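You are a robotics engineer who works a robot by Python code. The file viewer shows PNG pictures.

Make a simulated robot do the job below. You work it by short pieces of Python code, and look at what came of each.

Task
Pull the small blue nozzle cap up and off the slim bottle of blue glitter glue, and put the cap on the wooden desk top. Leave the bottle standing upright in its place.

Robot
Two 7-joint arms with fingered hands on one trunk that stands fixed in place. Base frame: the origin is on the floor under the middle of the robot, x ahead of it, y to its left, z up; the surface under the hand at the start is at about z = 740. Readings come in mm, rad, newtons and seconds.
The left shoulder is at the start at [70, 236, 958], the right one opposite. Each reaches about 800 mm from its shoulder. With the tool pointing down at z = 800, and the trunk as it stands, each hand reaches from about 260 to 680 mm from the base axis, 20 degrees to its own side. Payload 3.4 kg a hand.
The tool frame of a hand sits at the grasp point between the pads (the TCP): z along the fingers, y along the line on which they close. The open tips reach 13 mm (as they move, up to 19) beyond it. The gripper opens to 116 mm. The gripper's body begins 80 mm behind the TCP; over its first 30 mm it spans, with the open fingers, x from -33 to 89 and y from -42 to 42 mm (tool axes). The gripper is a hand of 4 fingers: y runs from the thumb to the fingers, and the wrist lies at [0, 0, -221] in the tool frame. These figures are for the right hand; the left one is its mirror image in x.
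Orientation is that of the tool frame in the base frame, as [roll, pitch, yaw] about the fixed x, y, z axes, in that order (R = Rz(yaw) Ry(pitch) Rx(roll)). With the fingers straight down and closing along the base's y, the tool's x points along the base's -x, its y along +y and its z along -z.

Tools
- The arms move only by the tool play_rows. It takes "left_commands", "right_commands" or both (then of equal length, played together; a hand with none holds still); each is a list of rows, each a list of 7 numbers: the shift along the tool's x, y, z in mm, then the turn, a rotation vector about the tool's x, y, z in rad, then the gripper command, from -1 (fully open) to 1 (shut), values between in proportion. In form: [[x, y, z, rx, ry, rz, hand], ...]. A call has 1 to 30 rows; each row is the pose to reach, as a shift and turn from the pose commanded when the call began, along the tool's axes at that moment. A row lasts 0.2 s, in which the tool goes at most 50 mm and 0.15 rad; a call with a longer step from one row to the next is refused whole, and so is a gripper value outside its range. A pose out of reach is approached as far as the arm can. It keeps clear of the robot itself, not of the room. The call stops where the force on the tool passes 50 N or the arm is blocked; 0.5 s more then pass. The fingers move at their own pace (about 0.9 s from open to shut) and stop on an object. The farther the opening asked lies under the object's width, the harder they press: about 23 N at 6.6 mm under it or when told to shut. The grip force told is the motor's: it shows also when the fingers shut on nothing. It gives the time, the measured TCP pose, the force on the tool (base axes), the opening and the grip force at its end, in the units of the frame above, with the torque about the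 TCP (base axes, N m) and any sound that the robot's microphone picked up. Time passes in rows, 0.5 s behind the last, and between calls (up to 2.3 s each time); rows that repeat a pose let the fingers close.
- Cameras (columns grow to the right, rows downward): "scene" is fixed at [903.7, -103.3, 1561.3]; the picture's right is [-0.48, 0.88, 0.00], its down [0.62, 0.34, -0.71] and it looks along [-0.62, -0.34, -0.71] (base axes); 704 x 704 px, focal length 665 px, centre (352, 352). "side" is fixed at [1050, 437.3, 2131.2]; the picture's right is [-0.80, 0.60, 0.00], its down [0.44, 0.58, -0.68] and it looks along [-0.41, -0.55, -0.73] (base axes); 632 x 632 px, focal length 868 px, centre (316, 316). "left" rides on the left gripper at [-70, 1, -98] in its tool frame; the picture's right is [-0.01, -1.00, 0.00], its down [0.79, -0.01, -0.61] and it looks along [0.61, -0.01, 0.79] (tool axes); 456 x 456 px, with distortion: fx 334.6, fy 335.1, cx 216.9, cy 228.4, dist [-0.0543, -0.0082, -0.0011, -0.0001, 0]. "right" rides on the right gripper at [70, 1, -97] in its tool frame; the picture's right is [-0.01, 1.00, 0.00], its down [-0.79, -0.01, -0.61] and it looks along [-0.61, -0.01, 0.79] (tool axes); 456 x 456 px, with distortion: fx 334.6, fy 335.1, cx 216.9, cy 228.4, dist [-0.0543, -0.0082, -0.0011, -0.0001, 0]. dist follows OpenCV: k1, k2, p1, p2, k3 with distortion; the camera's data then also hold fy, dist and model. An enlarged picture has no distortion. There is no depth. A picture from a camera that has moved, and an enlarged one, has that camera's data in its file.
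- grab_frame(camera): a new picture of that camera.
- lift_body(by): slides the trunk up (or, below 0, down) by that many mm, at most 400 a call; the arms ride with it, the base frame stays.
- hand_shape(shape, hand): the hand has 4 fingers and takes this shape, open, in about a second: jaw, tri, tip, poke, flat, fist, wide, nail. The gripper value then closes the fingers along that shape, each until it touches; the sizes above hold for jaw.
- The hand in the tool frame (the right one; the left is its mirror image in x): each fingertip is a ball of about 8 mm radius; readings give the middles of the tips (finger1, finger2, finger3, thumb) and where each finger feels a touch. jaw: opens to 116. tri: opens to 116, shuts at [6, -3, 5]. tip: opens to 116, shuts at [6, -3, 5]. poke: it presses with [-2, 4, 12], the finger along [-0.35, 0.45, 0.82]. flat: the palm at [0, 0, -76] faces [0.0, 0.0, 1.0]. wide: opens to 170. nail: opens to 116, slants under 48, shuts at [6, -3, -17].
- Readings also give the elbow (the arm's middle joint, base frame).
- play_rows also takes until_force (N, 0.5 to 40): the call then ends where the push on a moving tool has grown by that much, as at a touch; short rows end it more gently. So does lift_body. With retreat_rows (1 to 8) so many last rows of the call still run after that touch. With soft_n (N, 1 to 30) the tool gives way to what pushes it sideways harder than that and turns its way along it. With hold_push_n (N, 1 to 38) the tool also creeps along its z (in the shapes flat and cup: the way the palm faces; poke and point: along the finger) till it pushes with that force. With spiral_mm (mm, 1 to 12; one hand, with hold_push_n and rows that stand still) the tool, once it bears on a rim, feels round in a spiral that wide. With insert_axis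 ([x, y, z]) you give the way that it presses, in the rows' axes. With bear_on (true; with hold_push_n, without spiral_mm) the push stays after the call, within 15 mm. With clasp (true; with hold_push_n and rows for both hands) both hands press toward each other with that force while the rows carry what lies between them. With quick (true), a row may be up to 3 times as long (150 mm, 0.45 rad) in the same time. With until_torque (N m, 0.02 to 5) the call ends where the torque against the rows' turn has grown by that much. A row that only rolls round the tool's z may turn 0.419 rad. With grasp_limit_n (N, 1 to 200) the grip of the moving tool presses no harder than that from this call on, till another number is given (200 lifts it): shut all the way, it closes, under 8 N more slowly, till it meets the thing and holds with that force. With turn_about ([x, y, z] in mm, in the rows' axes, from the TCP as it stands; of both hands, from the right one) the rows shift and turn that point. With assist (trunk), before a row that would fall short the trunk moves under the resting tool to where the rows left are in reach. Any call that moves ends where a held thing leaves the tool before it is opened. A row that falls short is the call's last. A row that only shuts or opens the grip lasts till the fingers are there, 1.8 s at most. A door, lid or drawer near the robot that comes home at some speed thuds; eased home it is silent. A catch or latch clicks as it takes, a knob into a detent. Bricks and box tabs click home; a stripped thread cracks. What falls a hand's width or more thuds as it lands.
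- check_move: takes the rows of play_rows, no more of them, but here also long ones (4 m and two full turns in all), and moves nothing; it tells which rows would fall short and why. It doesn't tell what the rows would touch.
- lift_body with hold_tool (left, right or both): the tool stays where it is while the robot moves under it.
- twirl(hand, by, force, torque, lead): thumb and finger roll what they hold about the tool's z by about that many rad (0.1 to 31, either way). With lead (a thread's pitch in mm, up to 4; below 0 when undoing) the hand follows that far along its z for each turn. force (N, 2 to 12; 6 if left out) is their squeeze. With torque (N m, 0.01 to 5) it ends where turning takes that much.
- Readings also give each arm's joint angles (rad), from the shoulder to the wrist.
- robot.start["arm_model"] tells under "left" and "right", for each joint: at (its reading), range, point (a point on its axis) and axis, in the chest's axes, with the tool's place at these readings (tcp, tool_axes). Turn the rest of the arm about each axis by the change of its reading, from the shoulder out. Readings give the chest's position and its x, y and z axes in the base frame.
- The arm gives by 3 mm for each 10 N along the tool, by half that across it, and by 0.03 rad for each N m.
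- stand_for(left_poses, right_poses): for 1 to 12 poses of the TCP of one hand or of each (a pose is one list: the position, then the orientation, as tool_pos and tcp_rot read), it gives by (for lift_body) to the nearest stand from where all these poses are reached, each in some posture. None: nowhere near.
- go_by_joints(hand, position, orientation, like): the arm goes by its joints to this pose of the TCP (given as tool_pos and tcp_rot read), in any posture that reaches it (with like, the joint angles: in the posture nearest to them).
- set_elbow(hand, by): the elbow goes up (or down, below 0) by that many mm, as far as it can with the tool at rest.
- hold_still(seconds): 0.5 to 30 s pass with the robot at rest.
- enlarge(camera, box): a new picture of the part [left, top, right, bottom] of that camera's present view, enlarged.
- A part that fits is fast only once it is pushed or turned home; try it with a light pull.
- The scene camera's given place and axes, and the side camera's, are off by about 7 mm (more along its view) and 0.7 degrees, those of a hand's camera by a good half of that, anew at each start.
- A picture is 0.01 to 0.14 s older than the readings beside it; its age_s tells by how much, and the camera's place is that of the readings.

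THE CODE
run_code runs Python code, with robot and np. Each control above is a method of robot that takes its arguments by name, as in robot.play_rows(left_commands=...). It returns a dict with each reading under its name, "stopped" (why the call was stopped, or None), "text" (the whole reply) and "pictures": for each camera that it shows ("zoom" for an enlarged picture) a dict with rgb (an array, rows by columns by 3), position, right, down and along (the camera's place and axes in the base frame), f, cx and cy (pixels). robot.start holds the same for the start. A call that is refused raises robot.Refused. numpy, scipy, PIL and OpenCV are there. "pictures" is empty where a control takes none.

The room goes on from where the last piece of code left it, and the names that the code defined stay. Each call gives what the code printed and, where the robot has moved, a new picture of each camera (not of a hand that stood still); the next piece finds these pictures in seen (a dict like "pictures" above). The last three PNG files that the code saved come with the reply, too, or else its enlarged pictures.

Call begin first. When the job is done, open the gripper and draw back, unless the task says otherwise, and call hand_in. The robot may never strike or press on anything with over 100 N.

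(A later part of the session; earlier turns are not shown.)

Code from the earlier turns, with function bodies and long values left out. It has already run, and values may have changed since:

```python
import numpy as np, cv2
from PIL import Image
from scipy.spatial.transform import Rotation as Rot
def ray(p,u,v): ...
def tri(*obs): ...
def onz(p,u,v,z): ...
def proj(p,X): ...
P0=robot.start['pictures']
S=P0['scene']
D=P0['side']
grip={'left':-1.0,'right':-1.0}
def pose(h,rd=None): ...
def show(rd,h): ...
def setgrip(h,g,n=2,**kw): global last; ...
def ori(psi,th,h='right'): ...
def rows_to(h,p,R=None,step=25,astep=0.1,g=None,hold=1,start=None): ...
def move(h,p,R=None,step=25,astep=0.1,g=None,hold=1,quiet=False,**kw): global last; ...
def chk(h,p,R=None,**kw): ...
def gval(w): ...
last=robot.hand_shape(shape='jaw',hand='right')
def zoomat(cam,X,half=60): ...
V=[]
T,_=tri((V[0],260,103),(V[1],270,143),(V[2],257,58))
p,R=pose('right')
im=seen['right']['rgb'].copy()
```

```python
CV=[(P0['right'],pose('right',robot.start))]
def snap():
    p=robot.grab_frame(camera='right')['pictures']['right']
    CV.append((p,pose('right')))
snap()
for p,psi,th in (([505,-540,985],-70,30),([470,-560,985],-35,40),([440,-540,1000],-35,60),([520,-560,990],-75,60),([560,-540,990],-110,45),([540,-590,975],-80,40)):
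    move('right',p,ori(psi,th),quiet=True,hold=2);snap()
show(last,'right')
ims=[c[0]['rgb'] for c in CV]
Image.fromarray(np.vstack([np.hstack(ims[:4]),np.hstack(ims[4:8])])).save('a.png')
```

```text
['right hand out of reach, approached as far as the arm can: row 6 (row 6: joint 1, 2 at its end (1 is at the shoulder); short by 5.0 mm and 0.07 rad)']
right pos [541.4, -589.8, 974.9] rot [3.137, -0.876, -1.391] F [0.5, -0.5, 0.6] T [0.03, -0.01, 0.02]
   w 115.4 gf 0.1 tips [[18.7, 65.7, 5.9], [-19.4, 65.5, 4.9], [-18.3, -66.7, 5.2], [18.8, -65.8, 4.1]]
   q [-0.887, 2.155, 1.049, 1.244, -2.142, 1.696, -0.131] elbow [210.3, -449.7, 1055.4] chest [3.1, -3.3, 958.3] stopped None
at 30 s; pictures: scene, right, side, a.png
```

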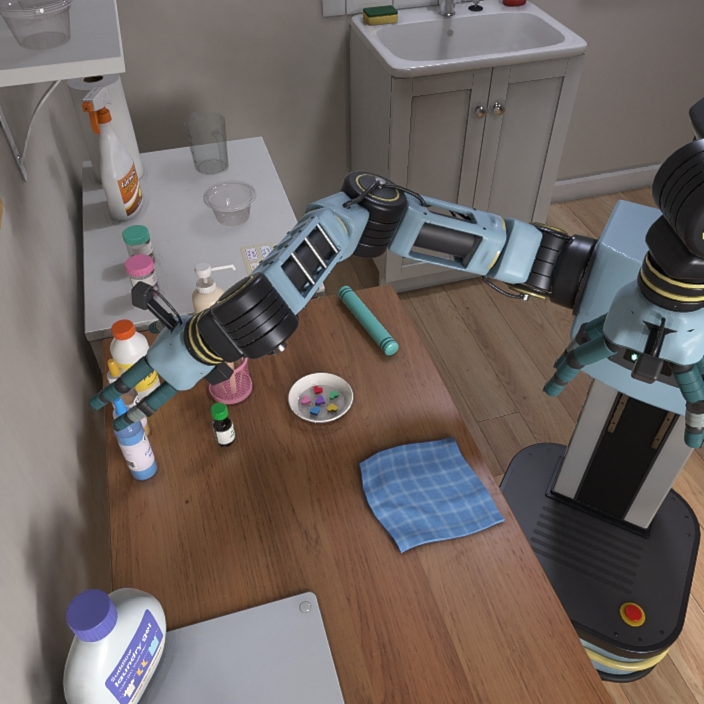

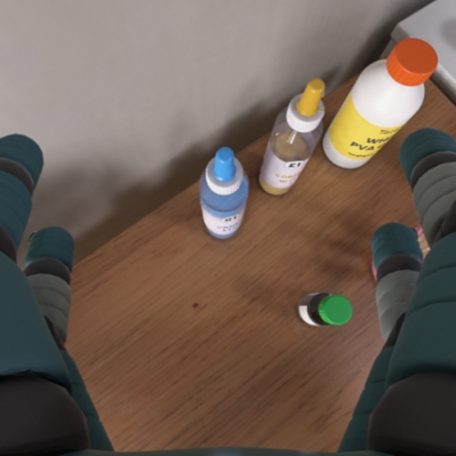

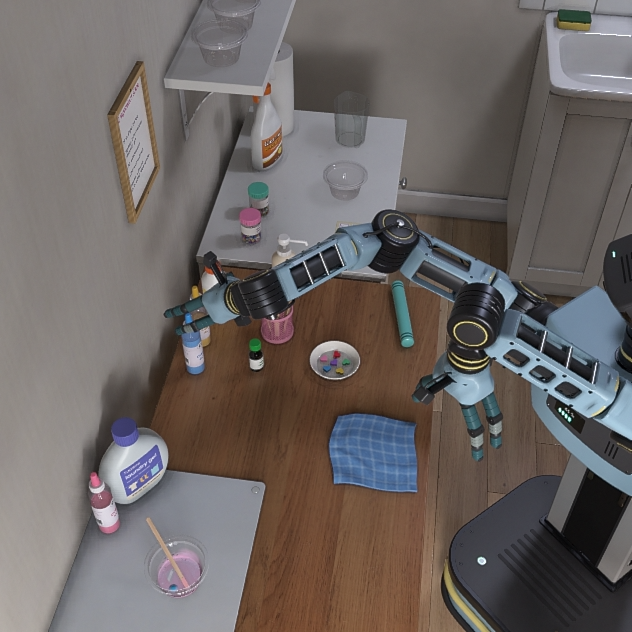

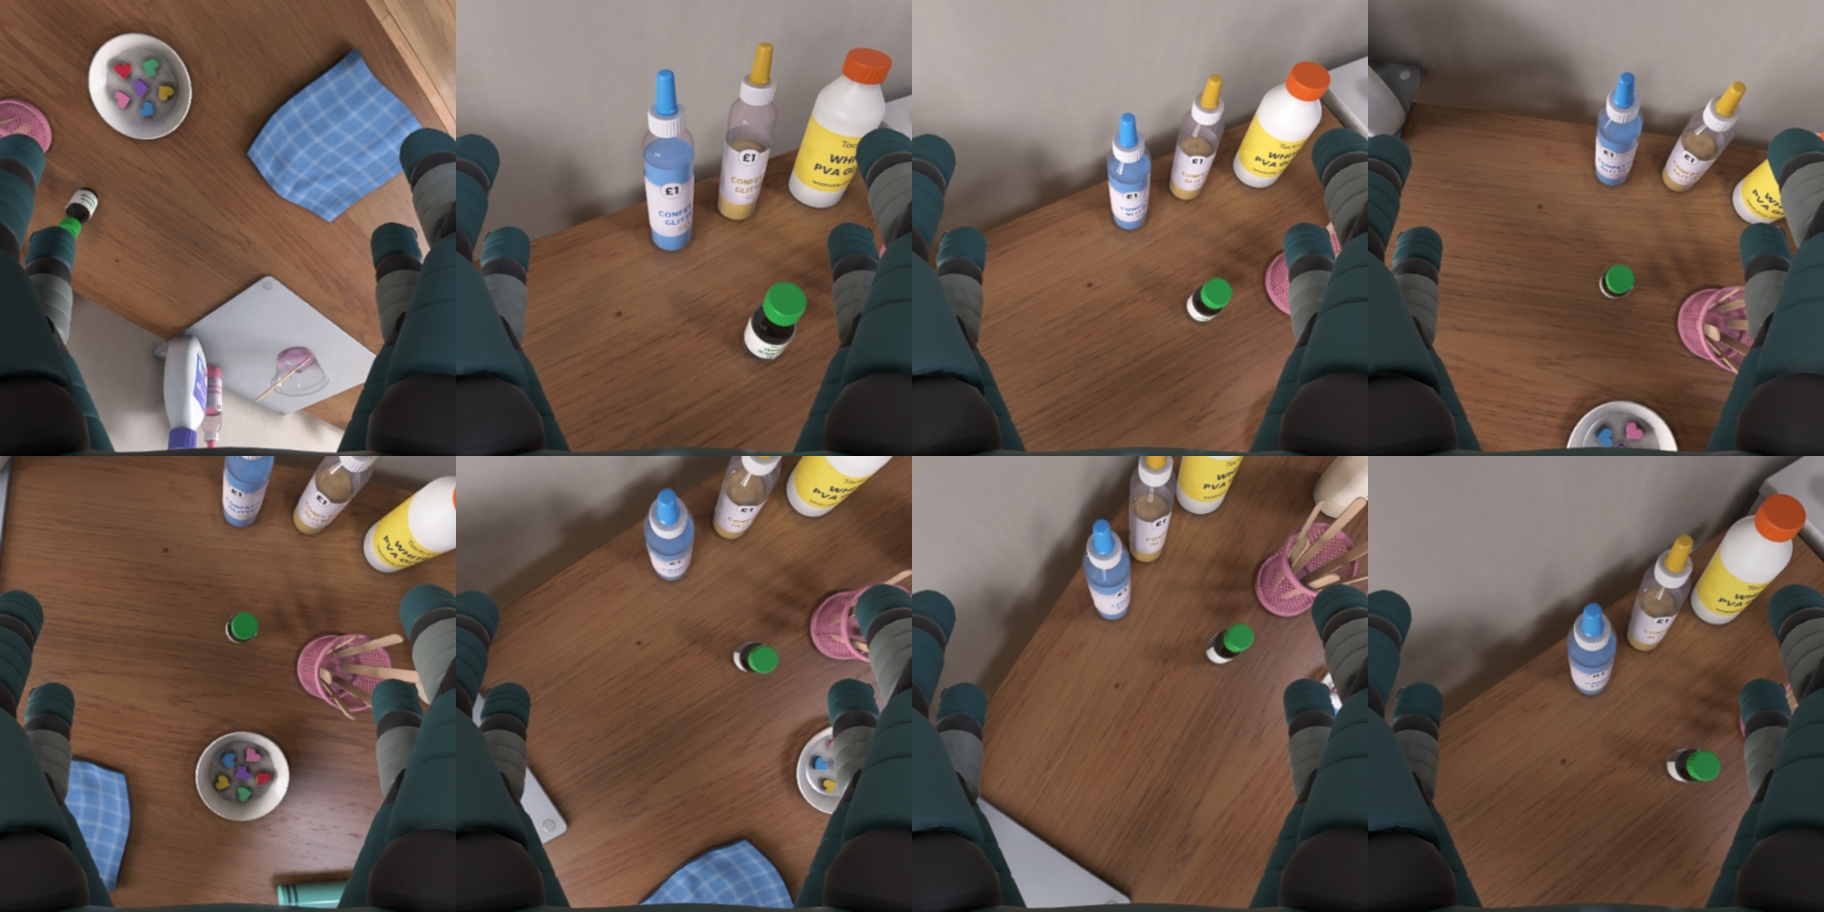

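```python
from scipy.optimize import least_squares
from scipy import ndimage as ndi
obs={'spot':{0:(117,260),1:(163,314),2:(177,285),3:(200,206),4:(165,94),5:(183,187),6:(204,230),7:(195,305)},
 'green':{1:(329,300),2:(305,292),3:(251,278),4:(244,170),5:(307,203),6:(328,180),7:(336,310)},
 'blue':{1:(209.5,73),2:(216,117.5),3:(259,76),5:(211,39),6:(190,69.5),7:(224.5,154)},
 'gold':{1:(310,45),2:(304,78),3:(371,87),7:(316,85)},
 'pva':{1:(413,58),2:(398,75),7:(414,55)},
 'purple':{0:(142,88),4:(243,317)},'red':{0:(123,70),4:(264,322)},'yel':{0:(166,92),4:(222,326),5:(374,330)},
 'pinkh':{0:(122,100),3:(266,431),4:(253,299)},'blueh':{0:(147,109),3:(238,437),4:(229,304),5:(365,308)},
 'hole':{0:(268,285),5:(93,369)}}
for i,(u,v) in obs['spot'].items():
    g=ndi.gaussian_filter(CV[i][0]['rgb'].astype(float).sum(2),1.0)[v-5:v+6,u-5:u+6]
    w=np.clip(np.median(g)-g-0.5*(np.median(g)-g.min()),0,None);c=ndi.center_of_mass(w)
    obs['spot'][i]=(u-5+c[1]+.5,v-5+c[0]+.5)
def corr(p,x):
    A=np.c_[p['right'],p['down'],p['along']];B=A@Rot.from_rotvec(x[3:6]).as_matrix()
    q=dict(p);q['position']=p['position']+A@x[:3];q['right'],q['down'],q['along']=B.T
    return q
names=list(obs)
X0=np.array([tri(*[(CV[i][0],*uv) for i,uv in obs[n].items()])[0] for n in names])
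def res(x):
    r=[]
    for k,n in enumerate(names):
        for i,uv in obs[n].items():
            r+=list((proj(corr(CV[i][0],x),x[6+3*k:9+3*k])-uv)/(0.7 if n=='spot' else 1.2))
    return np.r_[r,x[:3]/3,x[3:6]/0.006]
s=least_squares(res,np.r_[np.zeros(6),X0.ravel()],loss='soft_l1',x_scale=np.r_[1,1,1,.003,.003,.003,np.ones(X0.size)])
cR=s.x[:6];print(cR,np.sqrt(np.mean(s.fun**2)),np.sqrt(np.diag(np.linalg.inv(s.jac.T@s.jac)))[:6])
for k,n in enumerate(names):print(n,X0[k],s.x[6+3*k:9+3*k].round(1))
W=[corr(v,cR) for v in V]
print('top',tri((W[0],260,103),(W[1],270,143),(W[2],257,58)))
print('capbase',tri((W[0],260.5,171),(W[1],268.5,190),(W[2],260,151)))
def overlay(h,pic,pts,fn='a.png',sc=2):
    im=cv2.resize(pic['rgb'],None,fx=sc,fy=sc,interpolation=cv2.INTER_CUBIC)
    for X,rad in pts:
        uv=proj(pic,X)*sc;rr=sc*rad*pic['f']/((X-pic['position'])@pic['along'])
        cv2.circle(im,(int(uv[0]),int(uv[1])),max(1,int(rr)),(255,255,0),1)
    Image.fromarray(im).save(fn)
def tips(h):
    p,R=pose(h);return [p+R.apply(t) for t in last[h+'_fingertips']]
overlay('right',corr(seen['right'],cR),[(t,8) for t in tips('right')])
```

```text
[-1.36769499e+00  1.43615636e+00  5.51401950e+00  2.63138614e-03
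 -5.35994915e-03  2.11305612e-03] 3.668984383768264 [1.42933528 1.47124813 1.17986077 0.00385442 0.00380393 0.00297312]
spot [ 557.7 -560.   739.9] [ 561.4 -556.8  739.7]
green [ 443.4 -573.4  821.2] [ 446.4 -572.   818. ]
blue [ 546.8 -648.6  907.1] [ 548.6 -646.9  903.7]
gold [ 496.5 -704.8  907.9] [ 498.9 -702.6  904.2]
pva [ 421.  -761.2  886.9] [ 425.  -757.9  883.9]
purple [ 307.3 -481.6  745.1] [ 310.3 -481.2  747.3]
red [ 288.5 -498.5  747. ] [ 291.7 -497.7  749. ]
yel [ 311.2 -455.9  750. ] [ 314.9 -455.6  748.7]
pinkh [ 318.3 -504.5  748.7] [ 321.6 -503.5  749.5]
blueh [ 328.7 -478.6  749.2] [ 332.4 -477.9  748.1]
hole [ 613.2 -320.4  743. ] [ 614.7 -323.6  742.8]
top (array([ 548.7, -646.6,  903.8]), [0.6, 0.5, 0.7])
capbase (array([ 548.5, -646. ,  879.6]), [0.9, 0.5, 0.7])
at 30 s; pictures: a.png
```

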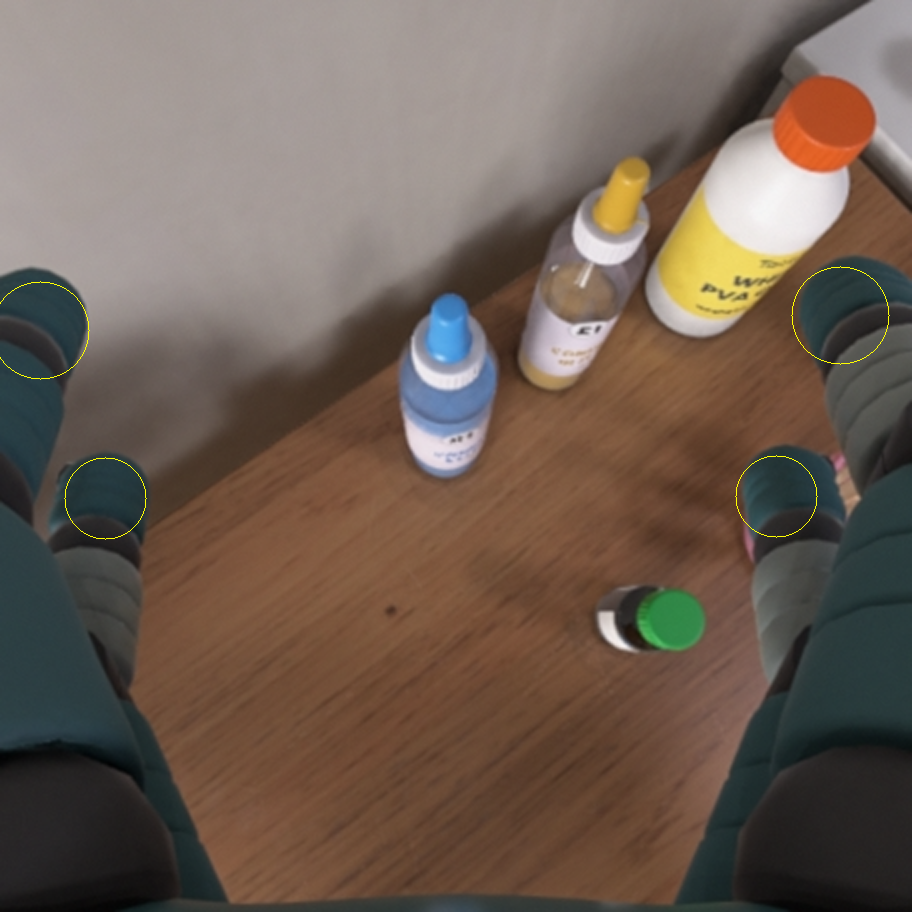

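```python
for k,n in enumerate(names):
    print(n,{i:(proj(corr(CV[i][0],s.x),s.x[6+3*k:9+3*k])-uv).round(1).tolist() for i,uv in obs[n].items()})
last=robot.lift_body(by=80);show(last,'right')
Pc=np.array([548.7,-646.3,892.5])
R1=ori(-70,40)
tcp1=Pc-R1.apply([-19,0,4.5])
pre=tcp1+np.array([-0.342*35,0.94*35,25])
move('right',[530,-585,985],R1,g=gval(40))
move('right',pre,R1,step=15,hold=2)
```

```text
spot {0: [-0.0, 0.3], 1: [0.1, 0.8], 2: [-0.5, -0.6], 3: [-24.5, -0.7], 4: [0.1, 0.6], 5: [1.2, -1.1], 6: [0.2, 0.3], 7: [0.2, -0.3]}
green {1: [-0.7, 0.1], 2: [-1.0, -0.6], 3: [0.6, 0.0], 4: [-0.1, 0.1], 5: [1.8, -0.1], 6: [0.1, 2.0], 7: [0.6, -0.1]}
blue {1: [-1.0, -0.1], 2: [-0.8, -1.3], 3: [0.7, 0.7], 5: [1.3, 0.1], 6: [-0.4, 1.0], 7: [0.3, -0.2]}
gold {1: [-1.0, 0.3], 2: [-0.5, -0.2], 3: [0.3, 0.0], 7: [1.6, 0.1]}
pva {1: [-1.3, 0.4], 2: [-0.1, -0.5], 7: [1.7, 0.1]}
purple {0: [-0.5, -0.2], 4: [-0.7, 0.0]}
red {0: [-0.5, -0.2], 4: [-0.7, 0.0]}
yel {0: [0.1, 0.2], 4: [-0.1, 0.7], 5: [-0.1, -0.6]}
pinkh {0: [-0.2, -0.1], 3: [-0.0, -0.1], 4: [-0.2, 0.1]}
blueh {0: [0.2, 0.1], 3: [-0.3, 0.2], 4: [-0.1, -0.1], 5: [0.4, -0.7]}
hole {0: [1.0, 0.9], 5: [0.5, -0.6]}
right pos [541.3, -591.4, 1053.8] rot [3.135, -0.876, -1.394] F [0.0, -0.2, -0.3] T [-0.04, 0.02, -0.01]
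   w 115.4 gf 0.0 tips [[18.7, 65.7, 5.9], [-19.4, 65.5, 4.9], [-18.3, -66.7, 5.2], [18.8, -65.8, 4.1]]
   q [-0.866, 2.168, 1.018, 1.234, -2.121, 1.688, -0.129] elbow [213.9, -448.9, 1136.3] chest [4.0, -2.1, 1036.5] stopped None
right pos [529.4, -585.7, 985.8] rot [-3.136, -0.87, -1.228] F [-0.5, -0.4, -0.7] T [-0.04, -0.04, -0.02]
   w 39.8 gf 0.0 tips [[19.2, 28.5, 5.2], [-18.8, 27.8, 4.2], [-19.0, -27.6, 3.9], [18.5, -27.4, 3.7]]
   q [-0.827, 1.943, 0.913, 1.562, -2.192, 1.553, -0.075] elbow [170.7, -482.5, 1110.7] chest [1.5, -1.7, 1039.0] stopped None
right pos [539.5, -620.7, 935.3] rot [-3.141, -0.879, -1.218] F [-0.3, 1.4, -0.2] T [0.02, -0.01, -0.01]
   w 40.0 gf 0.0 tips [[18.6, 27.9, 4.2], [-18.8, 27.8, 4.2], [-19.0, -27.6, 3.9], [18.7, -27.8, 4.2]]
   q [-0.866, 1.951, 0.777, 1.473, -2.201, 1.367, -0.04] elbow [176.7, -484.6, 1101.5] chest [1.6, -1.9, 1039.2] stopped None
at 35 s; pictures: scene, right, left, side
```

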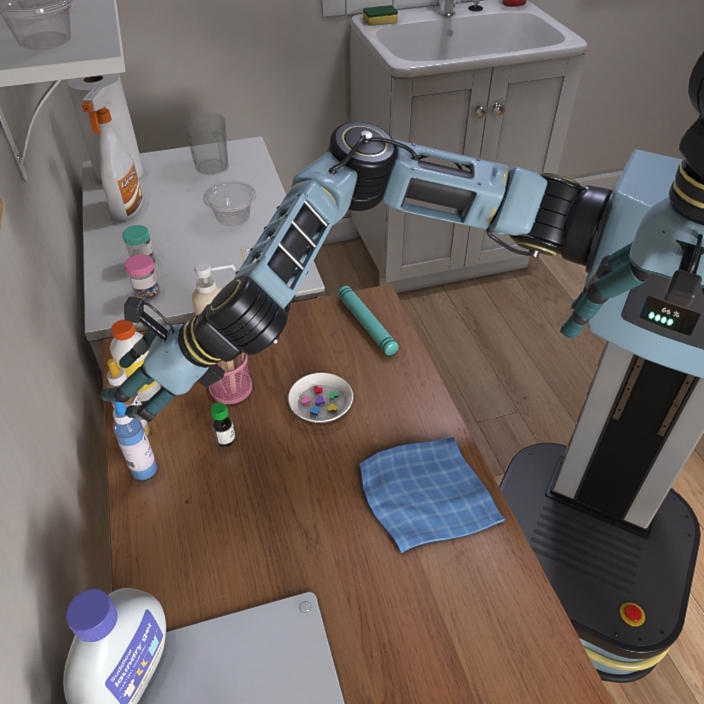

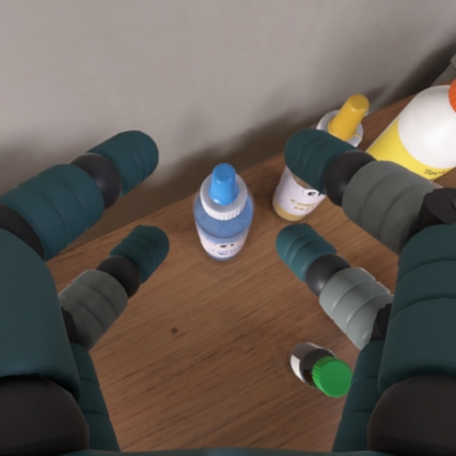

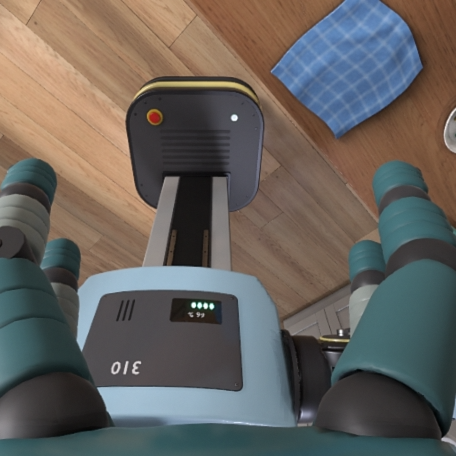

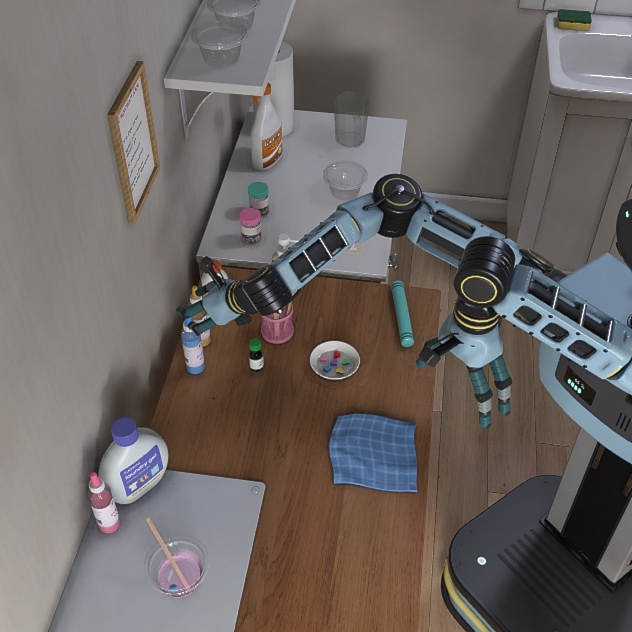

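```python
del obs['spot'][3]
s=least_squares(res,s.x,loss='soft_l1',x_scale=np.r_[1,1,1,.003,.003,.003,np.ones(X0.size)])
cR=s.x[:6];print(cR,np.sqrt(np.mean(s.fun**2)))
for k,n in enumerate(names[:5]):print(n,s.x[6+3*k:9+3*k].round(1))
print(proj(corr(seen['right'],cR),s.x[12:15]))
move('right',tcp1,R1,step=8,hold=2,g=gval(32),until_force=4)
print([t.round(1) for t in tips('right')])
za=corr(zoomat('right',Pc,70),cR)
zb=zoomat('scene',Pc,45)
zc=zoomat('side',Pc,45)
print(proj(za,[548.7,-646.6,903.8]),proj(za,[548.5,-646,879.6]),[proj(za,t) for t in tips('right')])
```

```text
[-1.97083849e+00  1.48179211e+00  5.17735062e+00  1.74641637e-03
 -3.72380476e-03  1.55094465e-03] 0.6127902097710056
spot [ 561.4 -556.3  740.6]
green [ 446.3 -571.8  817.8]
blue [ 548.9 -646.8  903.6]
gold [ 499.  -702.6  904.2]
pva [ 425.  -758.   883.9]
[224.31028664 171.47133376]
right pos [552.1, -654.3, 910.3] rot [3.14, -0.871, -1.218] F [0.3, 0.1, -1.3] T [0.0, 0.04, -0.02]
   w 32.9 gf 0.0 tips [[19.4, 23.9, 3.6], [-19.7, 24.1, 4.0], [-19.2, -24.1, 3.8], [18.7, -24.2, 3.8]]
   q [-0.92, 2.018, 0.693, 1.304, -2.131, 1.206, -0.061] elbow [192.0, -474.7, 1100.6] chest [1.6, -1.9, 1038.5] stopped None
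[array([ 534.9, -676.8,  922.8]), array([ 526.1, -653.6,  892.7]), array([ 571.5, -637.1,  893.1]), array([ 580. , -660. ,  922.1])]
[251.49175913 200.81332356] [249.65308391 238.8669695 ] [array([491.25679423, -76.34342055]), array([448.49726423, 226.22575961]), array([ 44.12153256, 227.38744478]), array([ -1.85669173, -65.48473813])]
at 37 s; pictures: scene, right, side, 054_zoom.png, 056_zoom.png, 058_zoom.png
```

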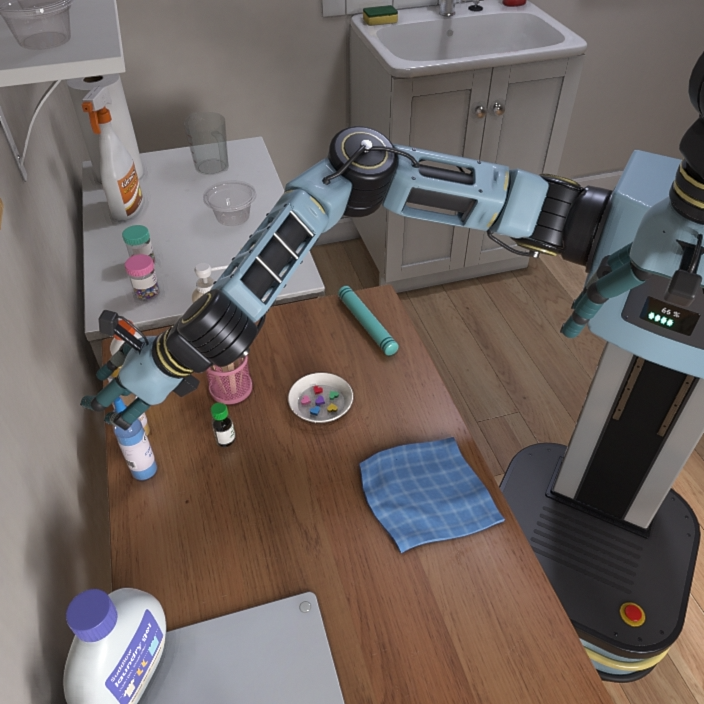

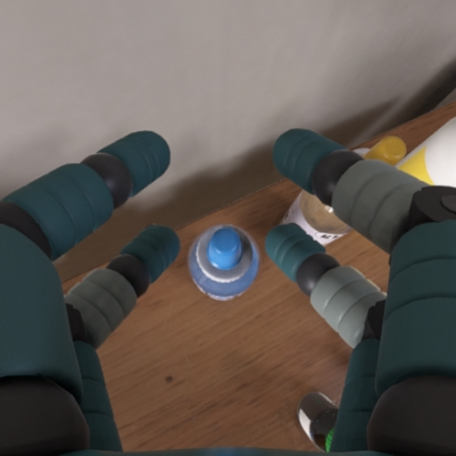

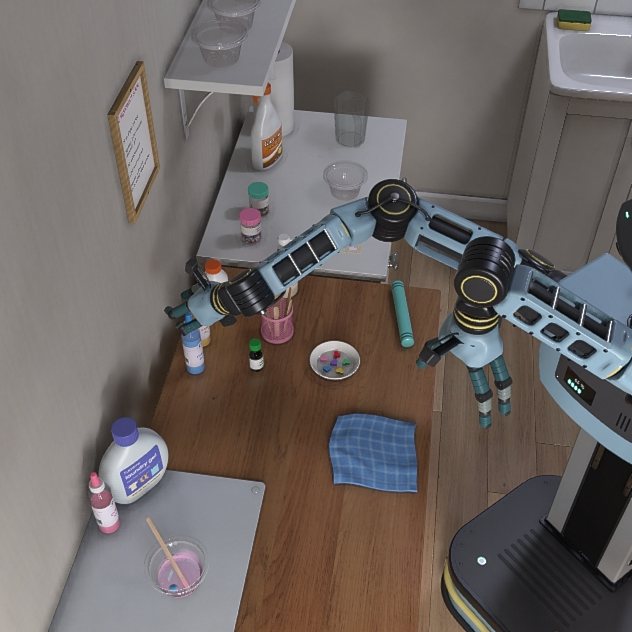

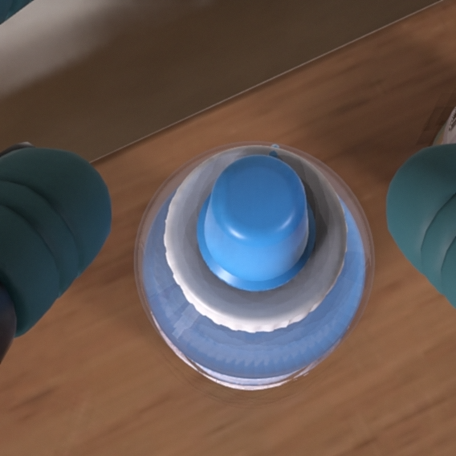

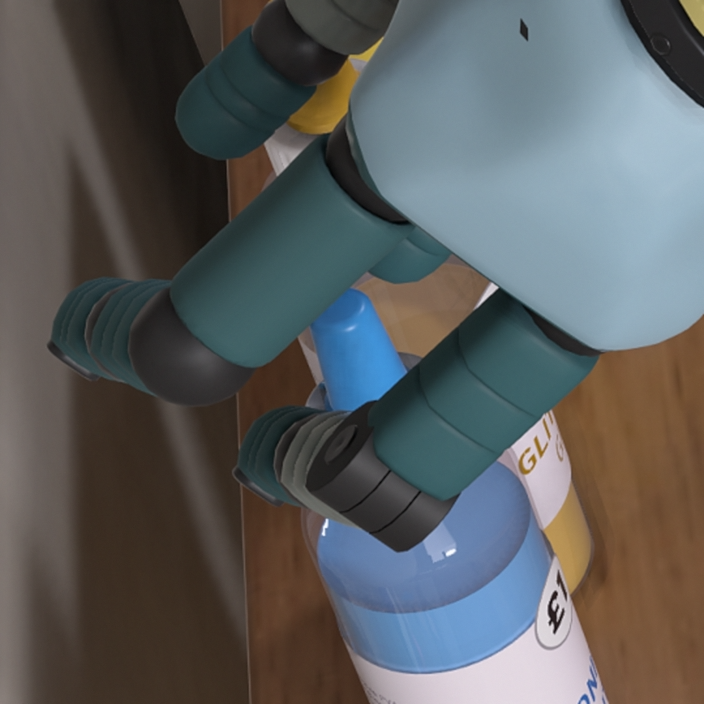

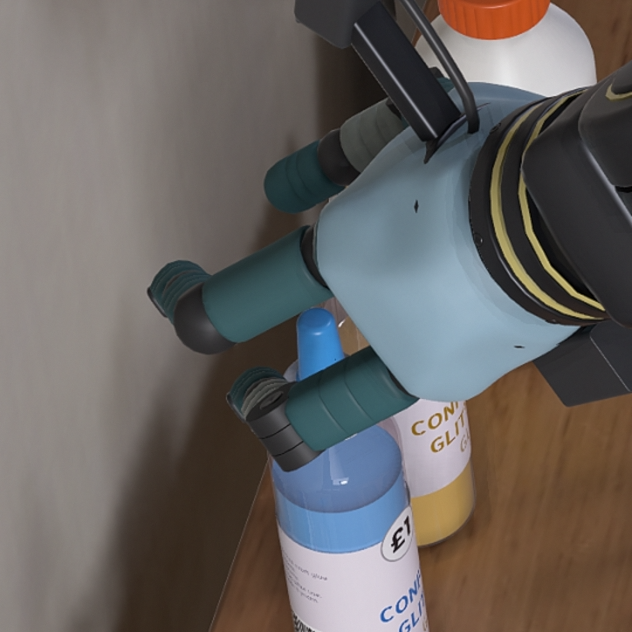

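```python
z=robot.enlarge(camera='right',box=[205,205,260,260])
last=robot.play_rows(right_commands=[[0,1.0,0,0,0,0,gval(22)]]*3);grip['right']=gval(22)
last=robot.hold_still(seconds=2);show(last,'right');F0=np.array(last['right_ft_force'])
za=zoomat('right',Pc,70)
setgrip('right',1.0,n=4,grasp_limit_n=7)
print(last['text'])
za=zoomat('right',Pc,70)
```

```text
right pos [552.3, -656.4, 910.5] rot [3.14, -0.871, -1.218] F [-0.9, -0.1, 0.5] T [0.0, -0.01, 0.01]
   w 22.1 gf 0.1 tips [[18.4, 18.7, 6.0], [-19.2, 19.0, 3.8], [-19.2, -19.0, 3.6], [19.1, -18.0, 3.9]]
   q [-0.92, 2.016, 0.693, 1.304, -2.133, 1.203, -0.061] elbow [188.6, -476.2, 1101.8] chest [1.6, -1.8, 1038.5] stopped None
time: 41.8
left_tool_pos: [407.2, -67.7, 1160.2]
left_tcp_rot: [3.141, -0.001, -3.14]
left_ft_force: [-0.2, 0.2, 0.3]
left_mean force: [0.04, -0.1, 0.0]
left_wrist_torque: [0.0, -0.03, -0.01]
left_gripper_width: 115.8
left_finger_force: 0.0
left_shape: jaw
left_fingertips: [[-19.1, 65.7, 5.3], [19.3, 65.4, 4.6], [18.4, -65.8, 5.0], [-19.2, -66.6, 3.9]]
left_joint angles: [2.445, -0.232, -1.761, 0.637, -0.719, 2.007, -0.586]
left_elbow: [242.0, 146.1, 1232.6]
right_tool_pos: [552.2, -656.4, 910.6]
right_tcp_rot: [3.14, -0.871, -1.218]
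right_ft_force: [0.1, 0.1, 1.2]
right_mean force: [-0.02, -0.01, -0.01]
right_wrist_torque: [0.02, -0.03, 0.0]
right_gripper_width: 2.0
right_finger_force: 6.5
right_shape: jaw
right_fingertips: [[19.0, 5.0, 4.1], [-18.9, 11.5, 5.3], [-19.7, -11.5, 5.3], [18.9, -7.2, 4.3]]
right_touch: [-, [-18.8, 6.5, 4.6], [-19.0, -5.6, 5.4], -]
right_joint angles: [-0.92, 2.018, 0.693, 1.304, -2.133, 1.203, -0.061]
right_elbow: [188.6, -476.2, 1101.8]
right joints allow a turn about the tool's z of: [3.142, -2.967]
trunk travel left (down, up): [-545.0, 395.0]
chest position: [1.5, -1.8, 1038.6]
chest axes: [[1.0, 0.0, -0.0025], [0.0, 1.0, 0.0021], [0.0025, -0.0021, 1.0]]
at 42 s; pictures: scene, right, side, 060_zoom.png, 064_zoom.png, 067_zoom.png
```

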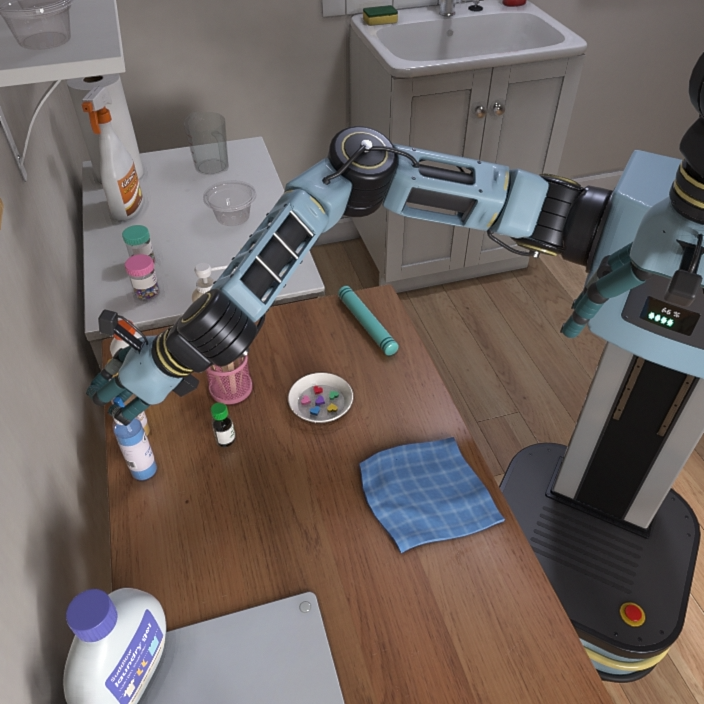

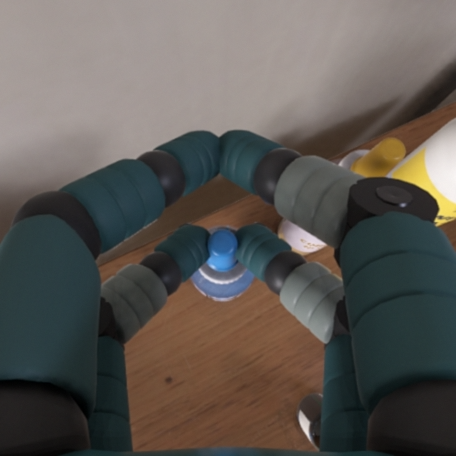

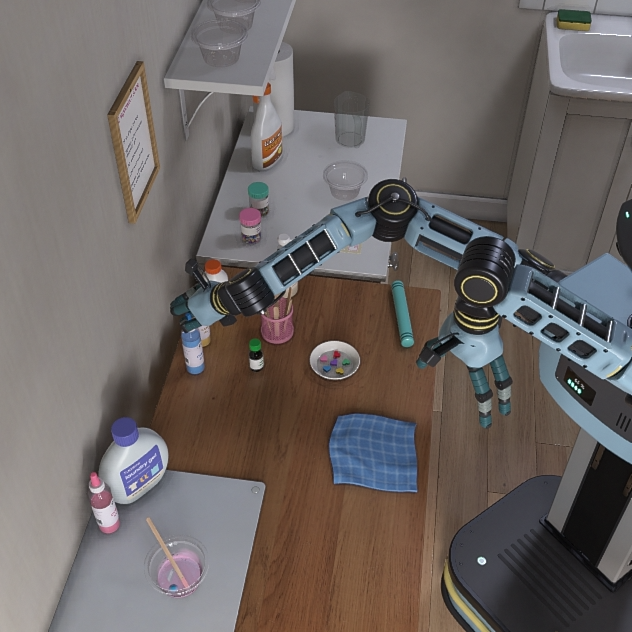

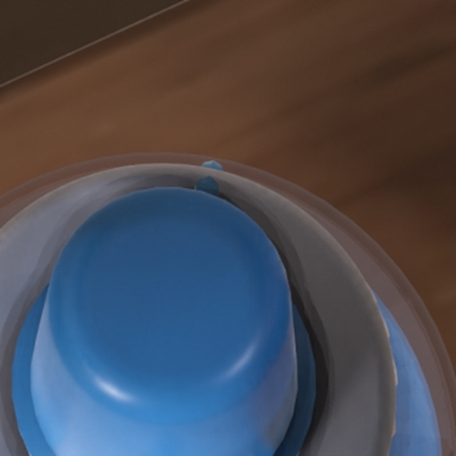

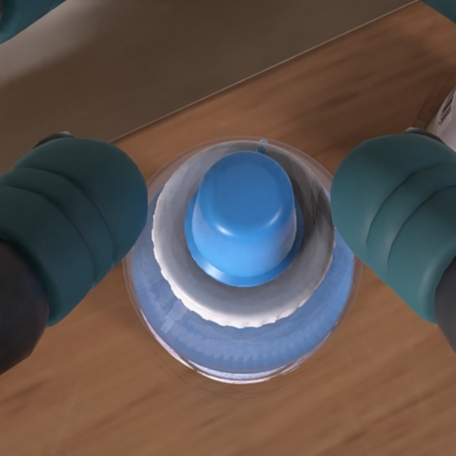

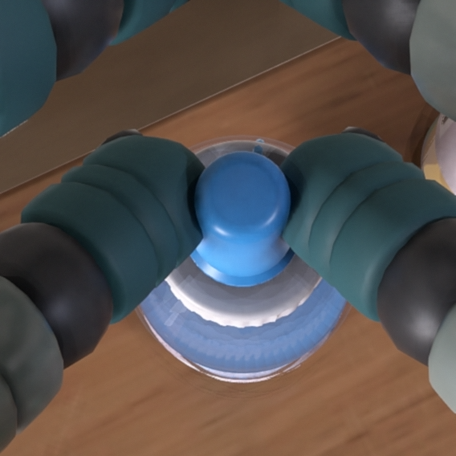

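```python
def shift(h,d,n=None,hold=3,g=None,**kw):
    global last
    p,R=pose(h);dl=R.inv().apply(np.array(d,float))
    n=n or int(max(1,np.ceil(np.linalg.norm(d)/8)))
    if g is not None: grip[h]=g
    rows=[[*map(float,dl*i/n),0,0,0,float(grip[h])] for i in range(1,n+1)]
    last=robot.play_rows(**{h+'_commands':rows+[rows[-1]]*hold},**kw)
    print(h,last[h+'_tool_pos'],'Fm',last.get(h+'_mean force'),'F',last[h+'_ft_force'],'w',last[h+'_gripper_width'],last[h+'_finger_force'],'touch',last.get(h+'_touch'),last['stopped'],[l for l in last['text'].split('\n') if 'sound' in l or 'short' in l or 'hear' in l])
    return last
box_s=[90,385,190,485]
b0=robot.enlarge(camera='scene',box=box_s)['pictures']['zoom']
shift('right',[0,0,3],n=4,hold=6,grasp_limit_n=10)
shift('right',[0,0,3],n=4,hold=6)
b1=robot.enlarge(camera='scene',box=box_s)['pictures']['zoom']
za=zoomat('right',Pc,70)
```

```text
right [552.6, -654.6, 914.0] Fm [-0.13, 0.03, -1.2] F [0.2, 0.3, -1.2] w 1.9 10.4 touch [None, [-18.4, 6.3, 4.6], [-19.2, -4.8, 4.9], None] None []
right [551.1, -653.9, 916.1] Fm [-0.07, 0.13, -1.06] F [-0.7, 0.0, -0.7] w 1.9 10.1 touch [None, [-18.5, 6.3, 4.9], [-19.6, -5.1, 5.6], None] None []
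at 47 s; pictures: scene, right, side, 069_zoom.png, 072_zoom.png, 074_zoom.png
```

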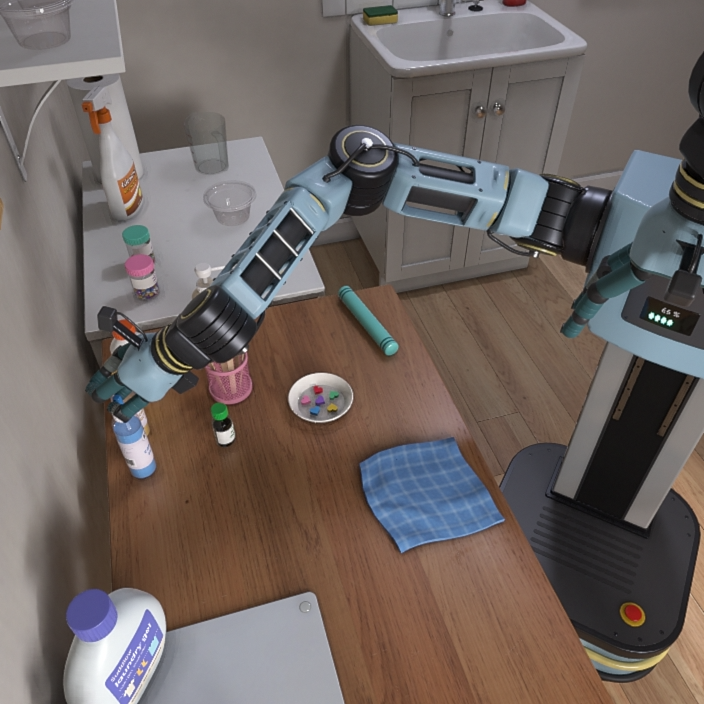

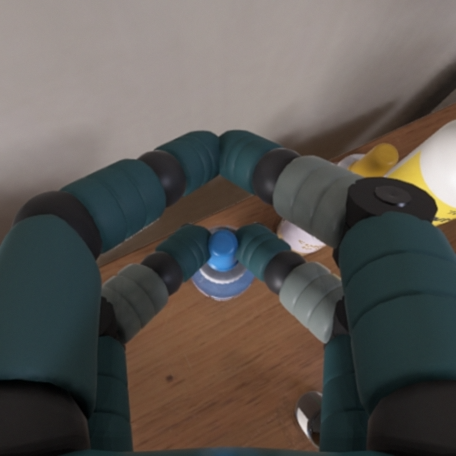

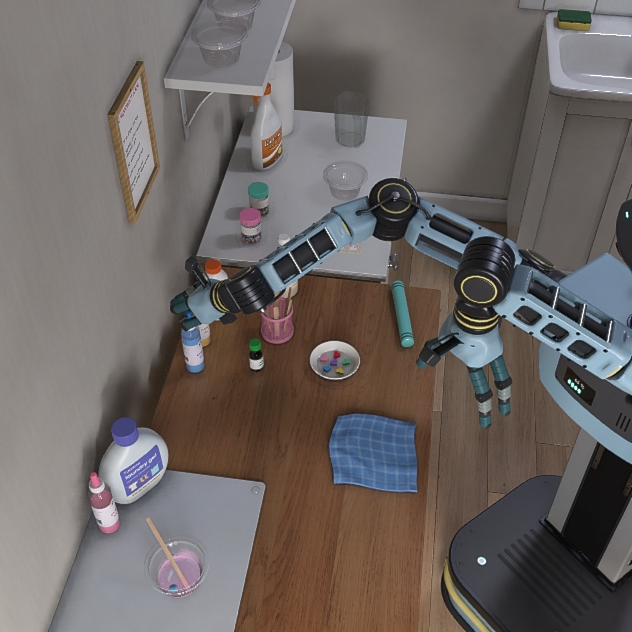

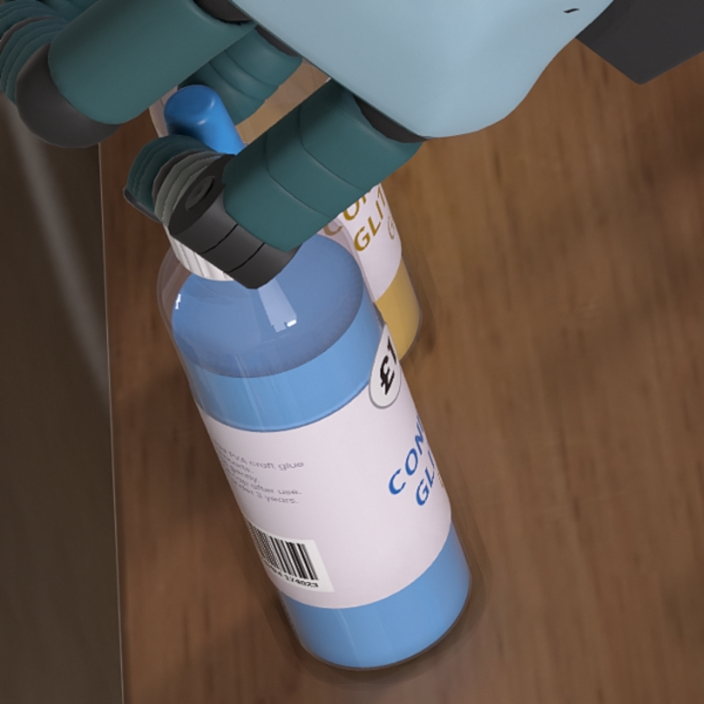

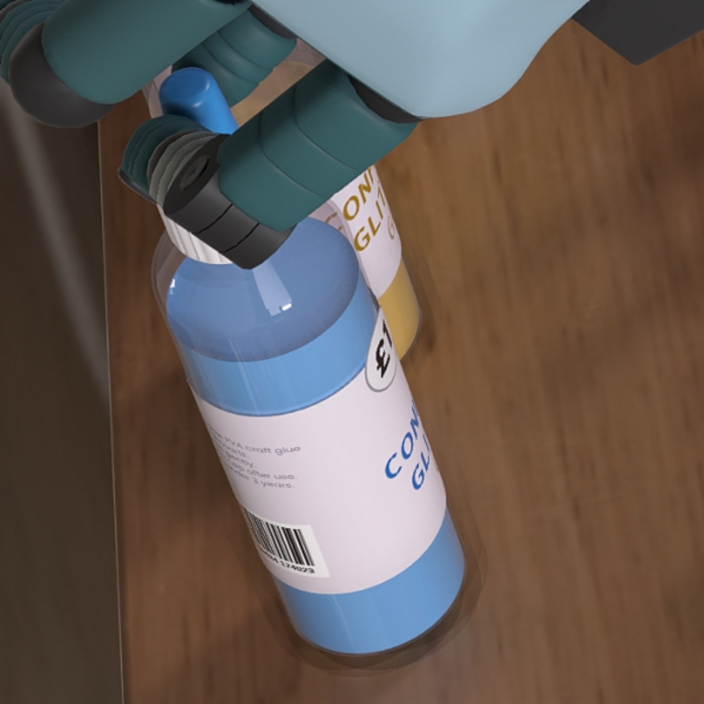

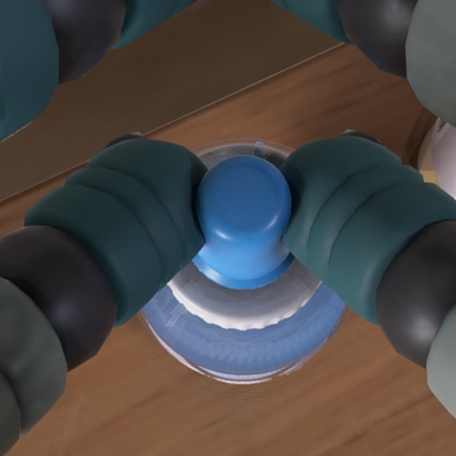

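```python
shift('right',[0,0,-4],n=4,hold=5)
shift('right',[0,0,-1.5],n=3,hold=5)
if last['right_mean force'][2]<-0.4: shift('right',[0,0,-1],n=2,hold=5)
b2=robot.enlarge(camera='scene',box=box_s)['pictures']['zoom']
```

```text
right [551.7, -655.6, 913.5] Fm [0.17, -0.11, -1.29] F [-0.6, 0.5, -0.2] w 1.9 9.3 touch [None, [-18.2, 5.6, 4.5], [-19.3, -5.4, 5.1], None] None []
right [551.0, -655.2, 912.0] Fm [0.06, -0.25, -1.02] F [-0.5, 0.1, -0.5] w 1.9 10.0 touch [None, [-18.8, 6.1, 5.5], [-18.7, -4.6, 5.8], None] None []
right [552.1, -654.6, 911.1] Fm [0.05, 0.04, -0.24] F [-0.1, -0.4, 0.4] w 1.9 9.9 touch [None, [-18.8, 6.4, 4.1], [-18.5, -4.8, 4.9], None] None []
at 52 s; pictures: scene, right, side, 079_zoom.png
```

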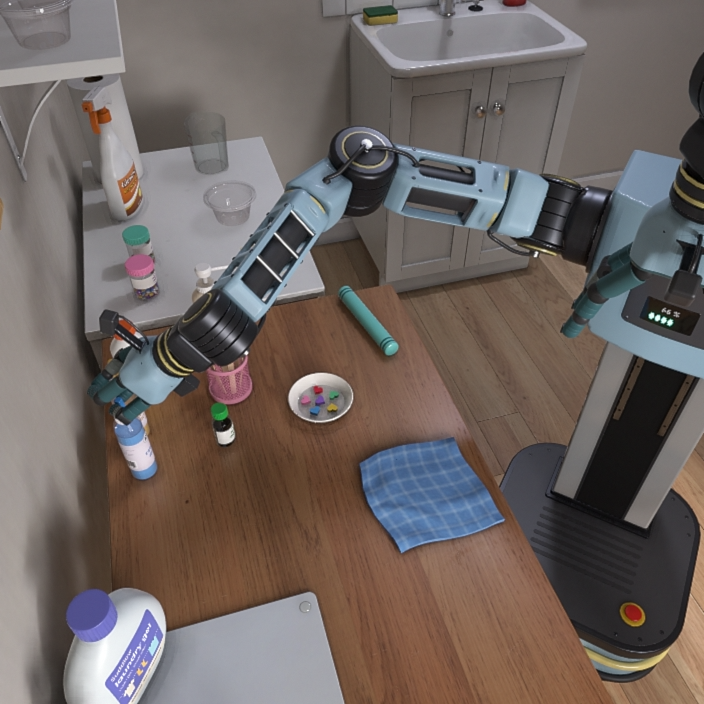

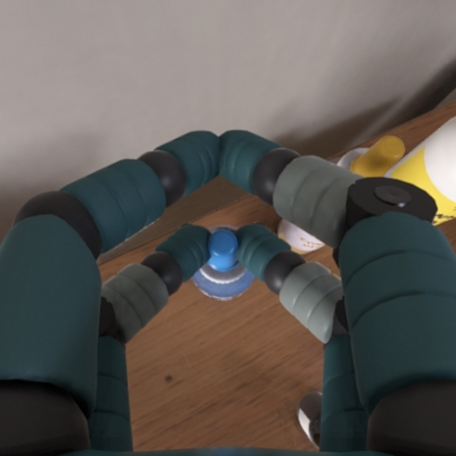

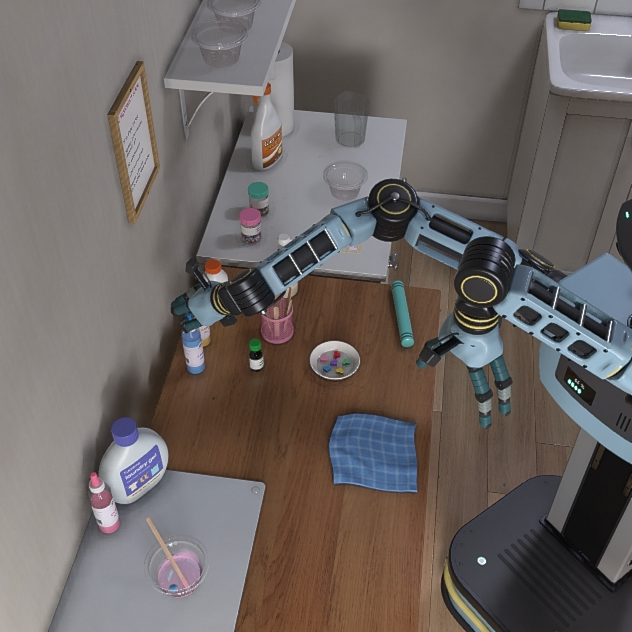

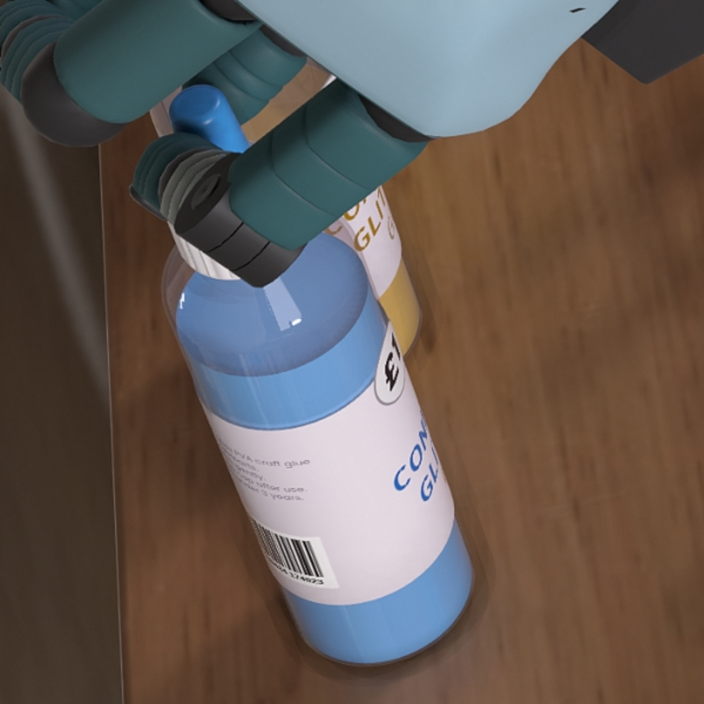

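```python
setgrip('right',gval(18),n=3)
setgrip('right',gval(34),n=3)
move('right',pre+np.array([-0.342*45,0.94*45,25]),R1,step=12,hold=2)
b3=robot.enlarge(camera='scene',box=box_s)['pictures']['zoom']
AM=robot.start['arm_model']
def fk(h,q,cz):
    m=AM[h];T=np.eye(4);pts=[]
    for i in range(7):
        a=np.array(m['axis'][i]);a=a/np.linalg.norm(a);p=np.array(m['point'][i])
        pts.append((T@np.r_[p,1])[:3])
        Rm=Rot.from_rotvec(a*(q[i]-m['at'][i])).as_matrix()
        E=np.eye(4);E[:3,:3]=Rm;E[:3,3]=p-Rm@p;T=T@E
    c=np.array([1.5,-1.8,cz])
    return (T@np.r_[m['tcp'],1])[:3]+c,Rot.from_matrix(T[:3,:3]@np.array(m['tool_axes']).T),np.array(pts)+c
def ik(h,p,R,cz,q0,wc=0.15):
    rg=np.array(AM[h]['range']);mid=rg.mean(1);hw=(rg[:,1]-rg[:,0])/2
    def f(q):
        P,RR,_=fk(h,q,cz)
        return np.r_[P-p,(RR*R.inv()).as_rotvec()*300,wc*10*((q-mid)/hw)**3,0.3*(q-q0)]
    s=least_squares(f,np.clip(q0,rg[:,0]+1e-3,rg[:,1]-1e-3),bounds=(rg[:,0],rg[:,1]))
    q=s.x;return q,np.linalg.norm(s.fun[:6]),np.min(np.minimum(q-rg[:,0],rg[:,1]-q)),fk(h,q,cz)[2][3]
qR=np.array(last['right_joint angles']);qL=np.array(last['left_joint angles'])
print(fk('right',qR,last['chest position'][2])[0],last['right_tool_pos'])
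np.set_printoptions(precision=2,suppress=True,linewidth=160)
B=np.array([548.8,-646.5,812])
for cz in (900,960,1040):
  for psi,th in ((-80,5),(-80,12),(-70,12)):
    R=ori(psi,th);print(cz,psi,th,*ik('right',B-R.apply([0,0,4]),R,cz,qR))
print('cloth',[onz(S,u,v,740) for u,v in ((360,461),(455,438),(504,519),(402,552),(366,505))])
print('mat',[onz(S,u,v,742) for u,v in ((314,592),(345,704),(165,629))],[onz(D,u,v,742) for u,v in ((266,481),(237,630))])
print('edge',[onz(S,u,v,740) for u,v in ((394,286),(500,490),(610,700))])
```

```text
right pos [524.5, -580.7, 958.6] rot [-3.14, -0.873, -1.226] F [1.7, -0.1, 0.1] T [0.01, -0.01, 0.01]
   w 33.9 gf 0.0 tips [[18.7, 24.9, 4.8], [-19.0, 25.7, 5.4], [-18.9, -25.4, 5.0], [19.2, -24.8, 4.8]]
   q [-0.702, 1.967, 0.679, 1.627, -2.154, 1.485, 0.031] elbow [166.1, -481.5, 1116.9] chest [1.4, -1.6, 1038.5] stopped None
[ 521.60946943 -578.64667994  962.48171596] [524.5, -580.7, 958.6]
900 -80 5 [-0.97  2.37  0.28  1.37 -2.41  1.43  0.62] 0.017442215570474675 0.18671158274693467 [ 251.56 -420.85  993.51]
900 -80 12 [-0.9   2.34  0.3   1.37 -2.32  1.38  0.52] 0.015294526232220837 0.22717277565082927 [ 240.87 -427.04 1000.98]
900 -70 12 [-0.74  2.25  0.19  1.55 -2.48  1.26  0.54] 0.010497440958766565 0.31872981497379715 [ 209.35 -446.18 1010.99]
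960 -80 5 [-1.15  2.42  0.28  1.29 -2.39  1.4   0.74] 0.025425998701089567 0.006523379555678277 [ 272.98 -411.09 1023.04]
960 -80 12 [-1.07  2.38  0.3   1.32 -2.32  1.34  0.66] 0.02161148476859454 0.08071256095617985 [ 261.79 -418.96 1034.78]
960 -70 12 [-0.93  2.29  0.2   1.49 -2.51  1.24  0.71] 0.015273725739014475 0.21948083575044686 [ 234.83 -438.15 1048.6 ]
1040 -80 5 [-1.15  2.57  0.03  1.39 -2.25  1.24  0.99] 41.13872217006199 6.938893903907228e-13 [ 291.47 -384.6  1108.5 ]
1040 -80 12 [-1.15  2.57  0.04  1.33 -2.16  1.16  0.92] 25.183030189174307 2.220446049250313e-16 [ 291.65 -384.29 1108.59]
1040 -70 12 [-1.15  2.53  0.    1.39 -2.36  1.09  1.02] 7.367182098987824 2.886579864025407e-15 [ 286.63 -392.53 1106.33]
cloth [array([ 378.2, -377. ,  740. ]), array([ 269.5, -268.4,  740. ]), array([ 368.6, -153.9,  740. ]), array([ 482.3, -257.2,  740. ]), array([ 441.2, -333.6,  740. ])]
mat [array([ 587.7, -331.6,  742. ]), array([ 684.7, -232.2,  742. ]), array([ 716.3, -468.1,  742. ])] [array([ 594.4, -324.7,  742. ]), array([ 794. , -119.2,  742. ])]
edge [array([ -18. , -514.4,  740. ]), array([ 326. , -175.1,  740. ]), array([534.6,  32.1, 740. ])]
at 57 s; pictures: scene, right, side, 084_zoom.png
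```

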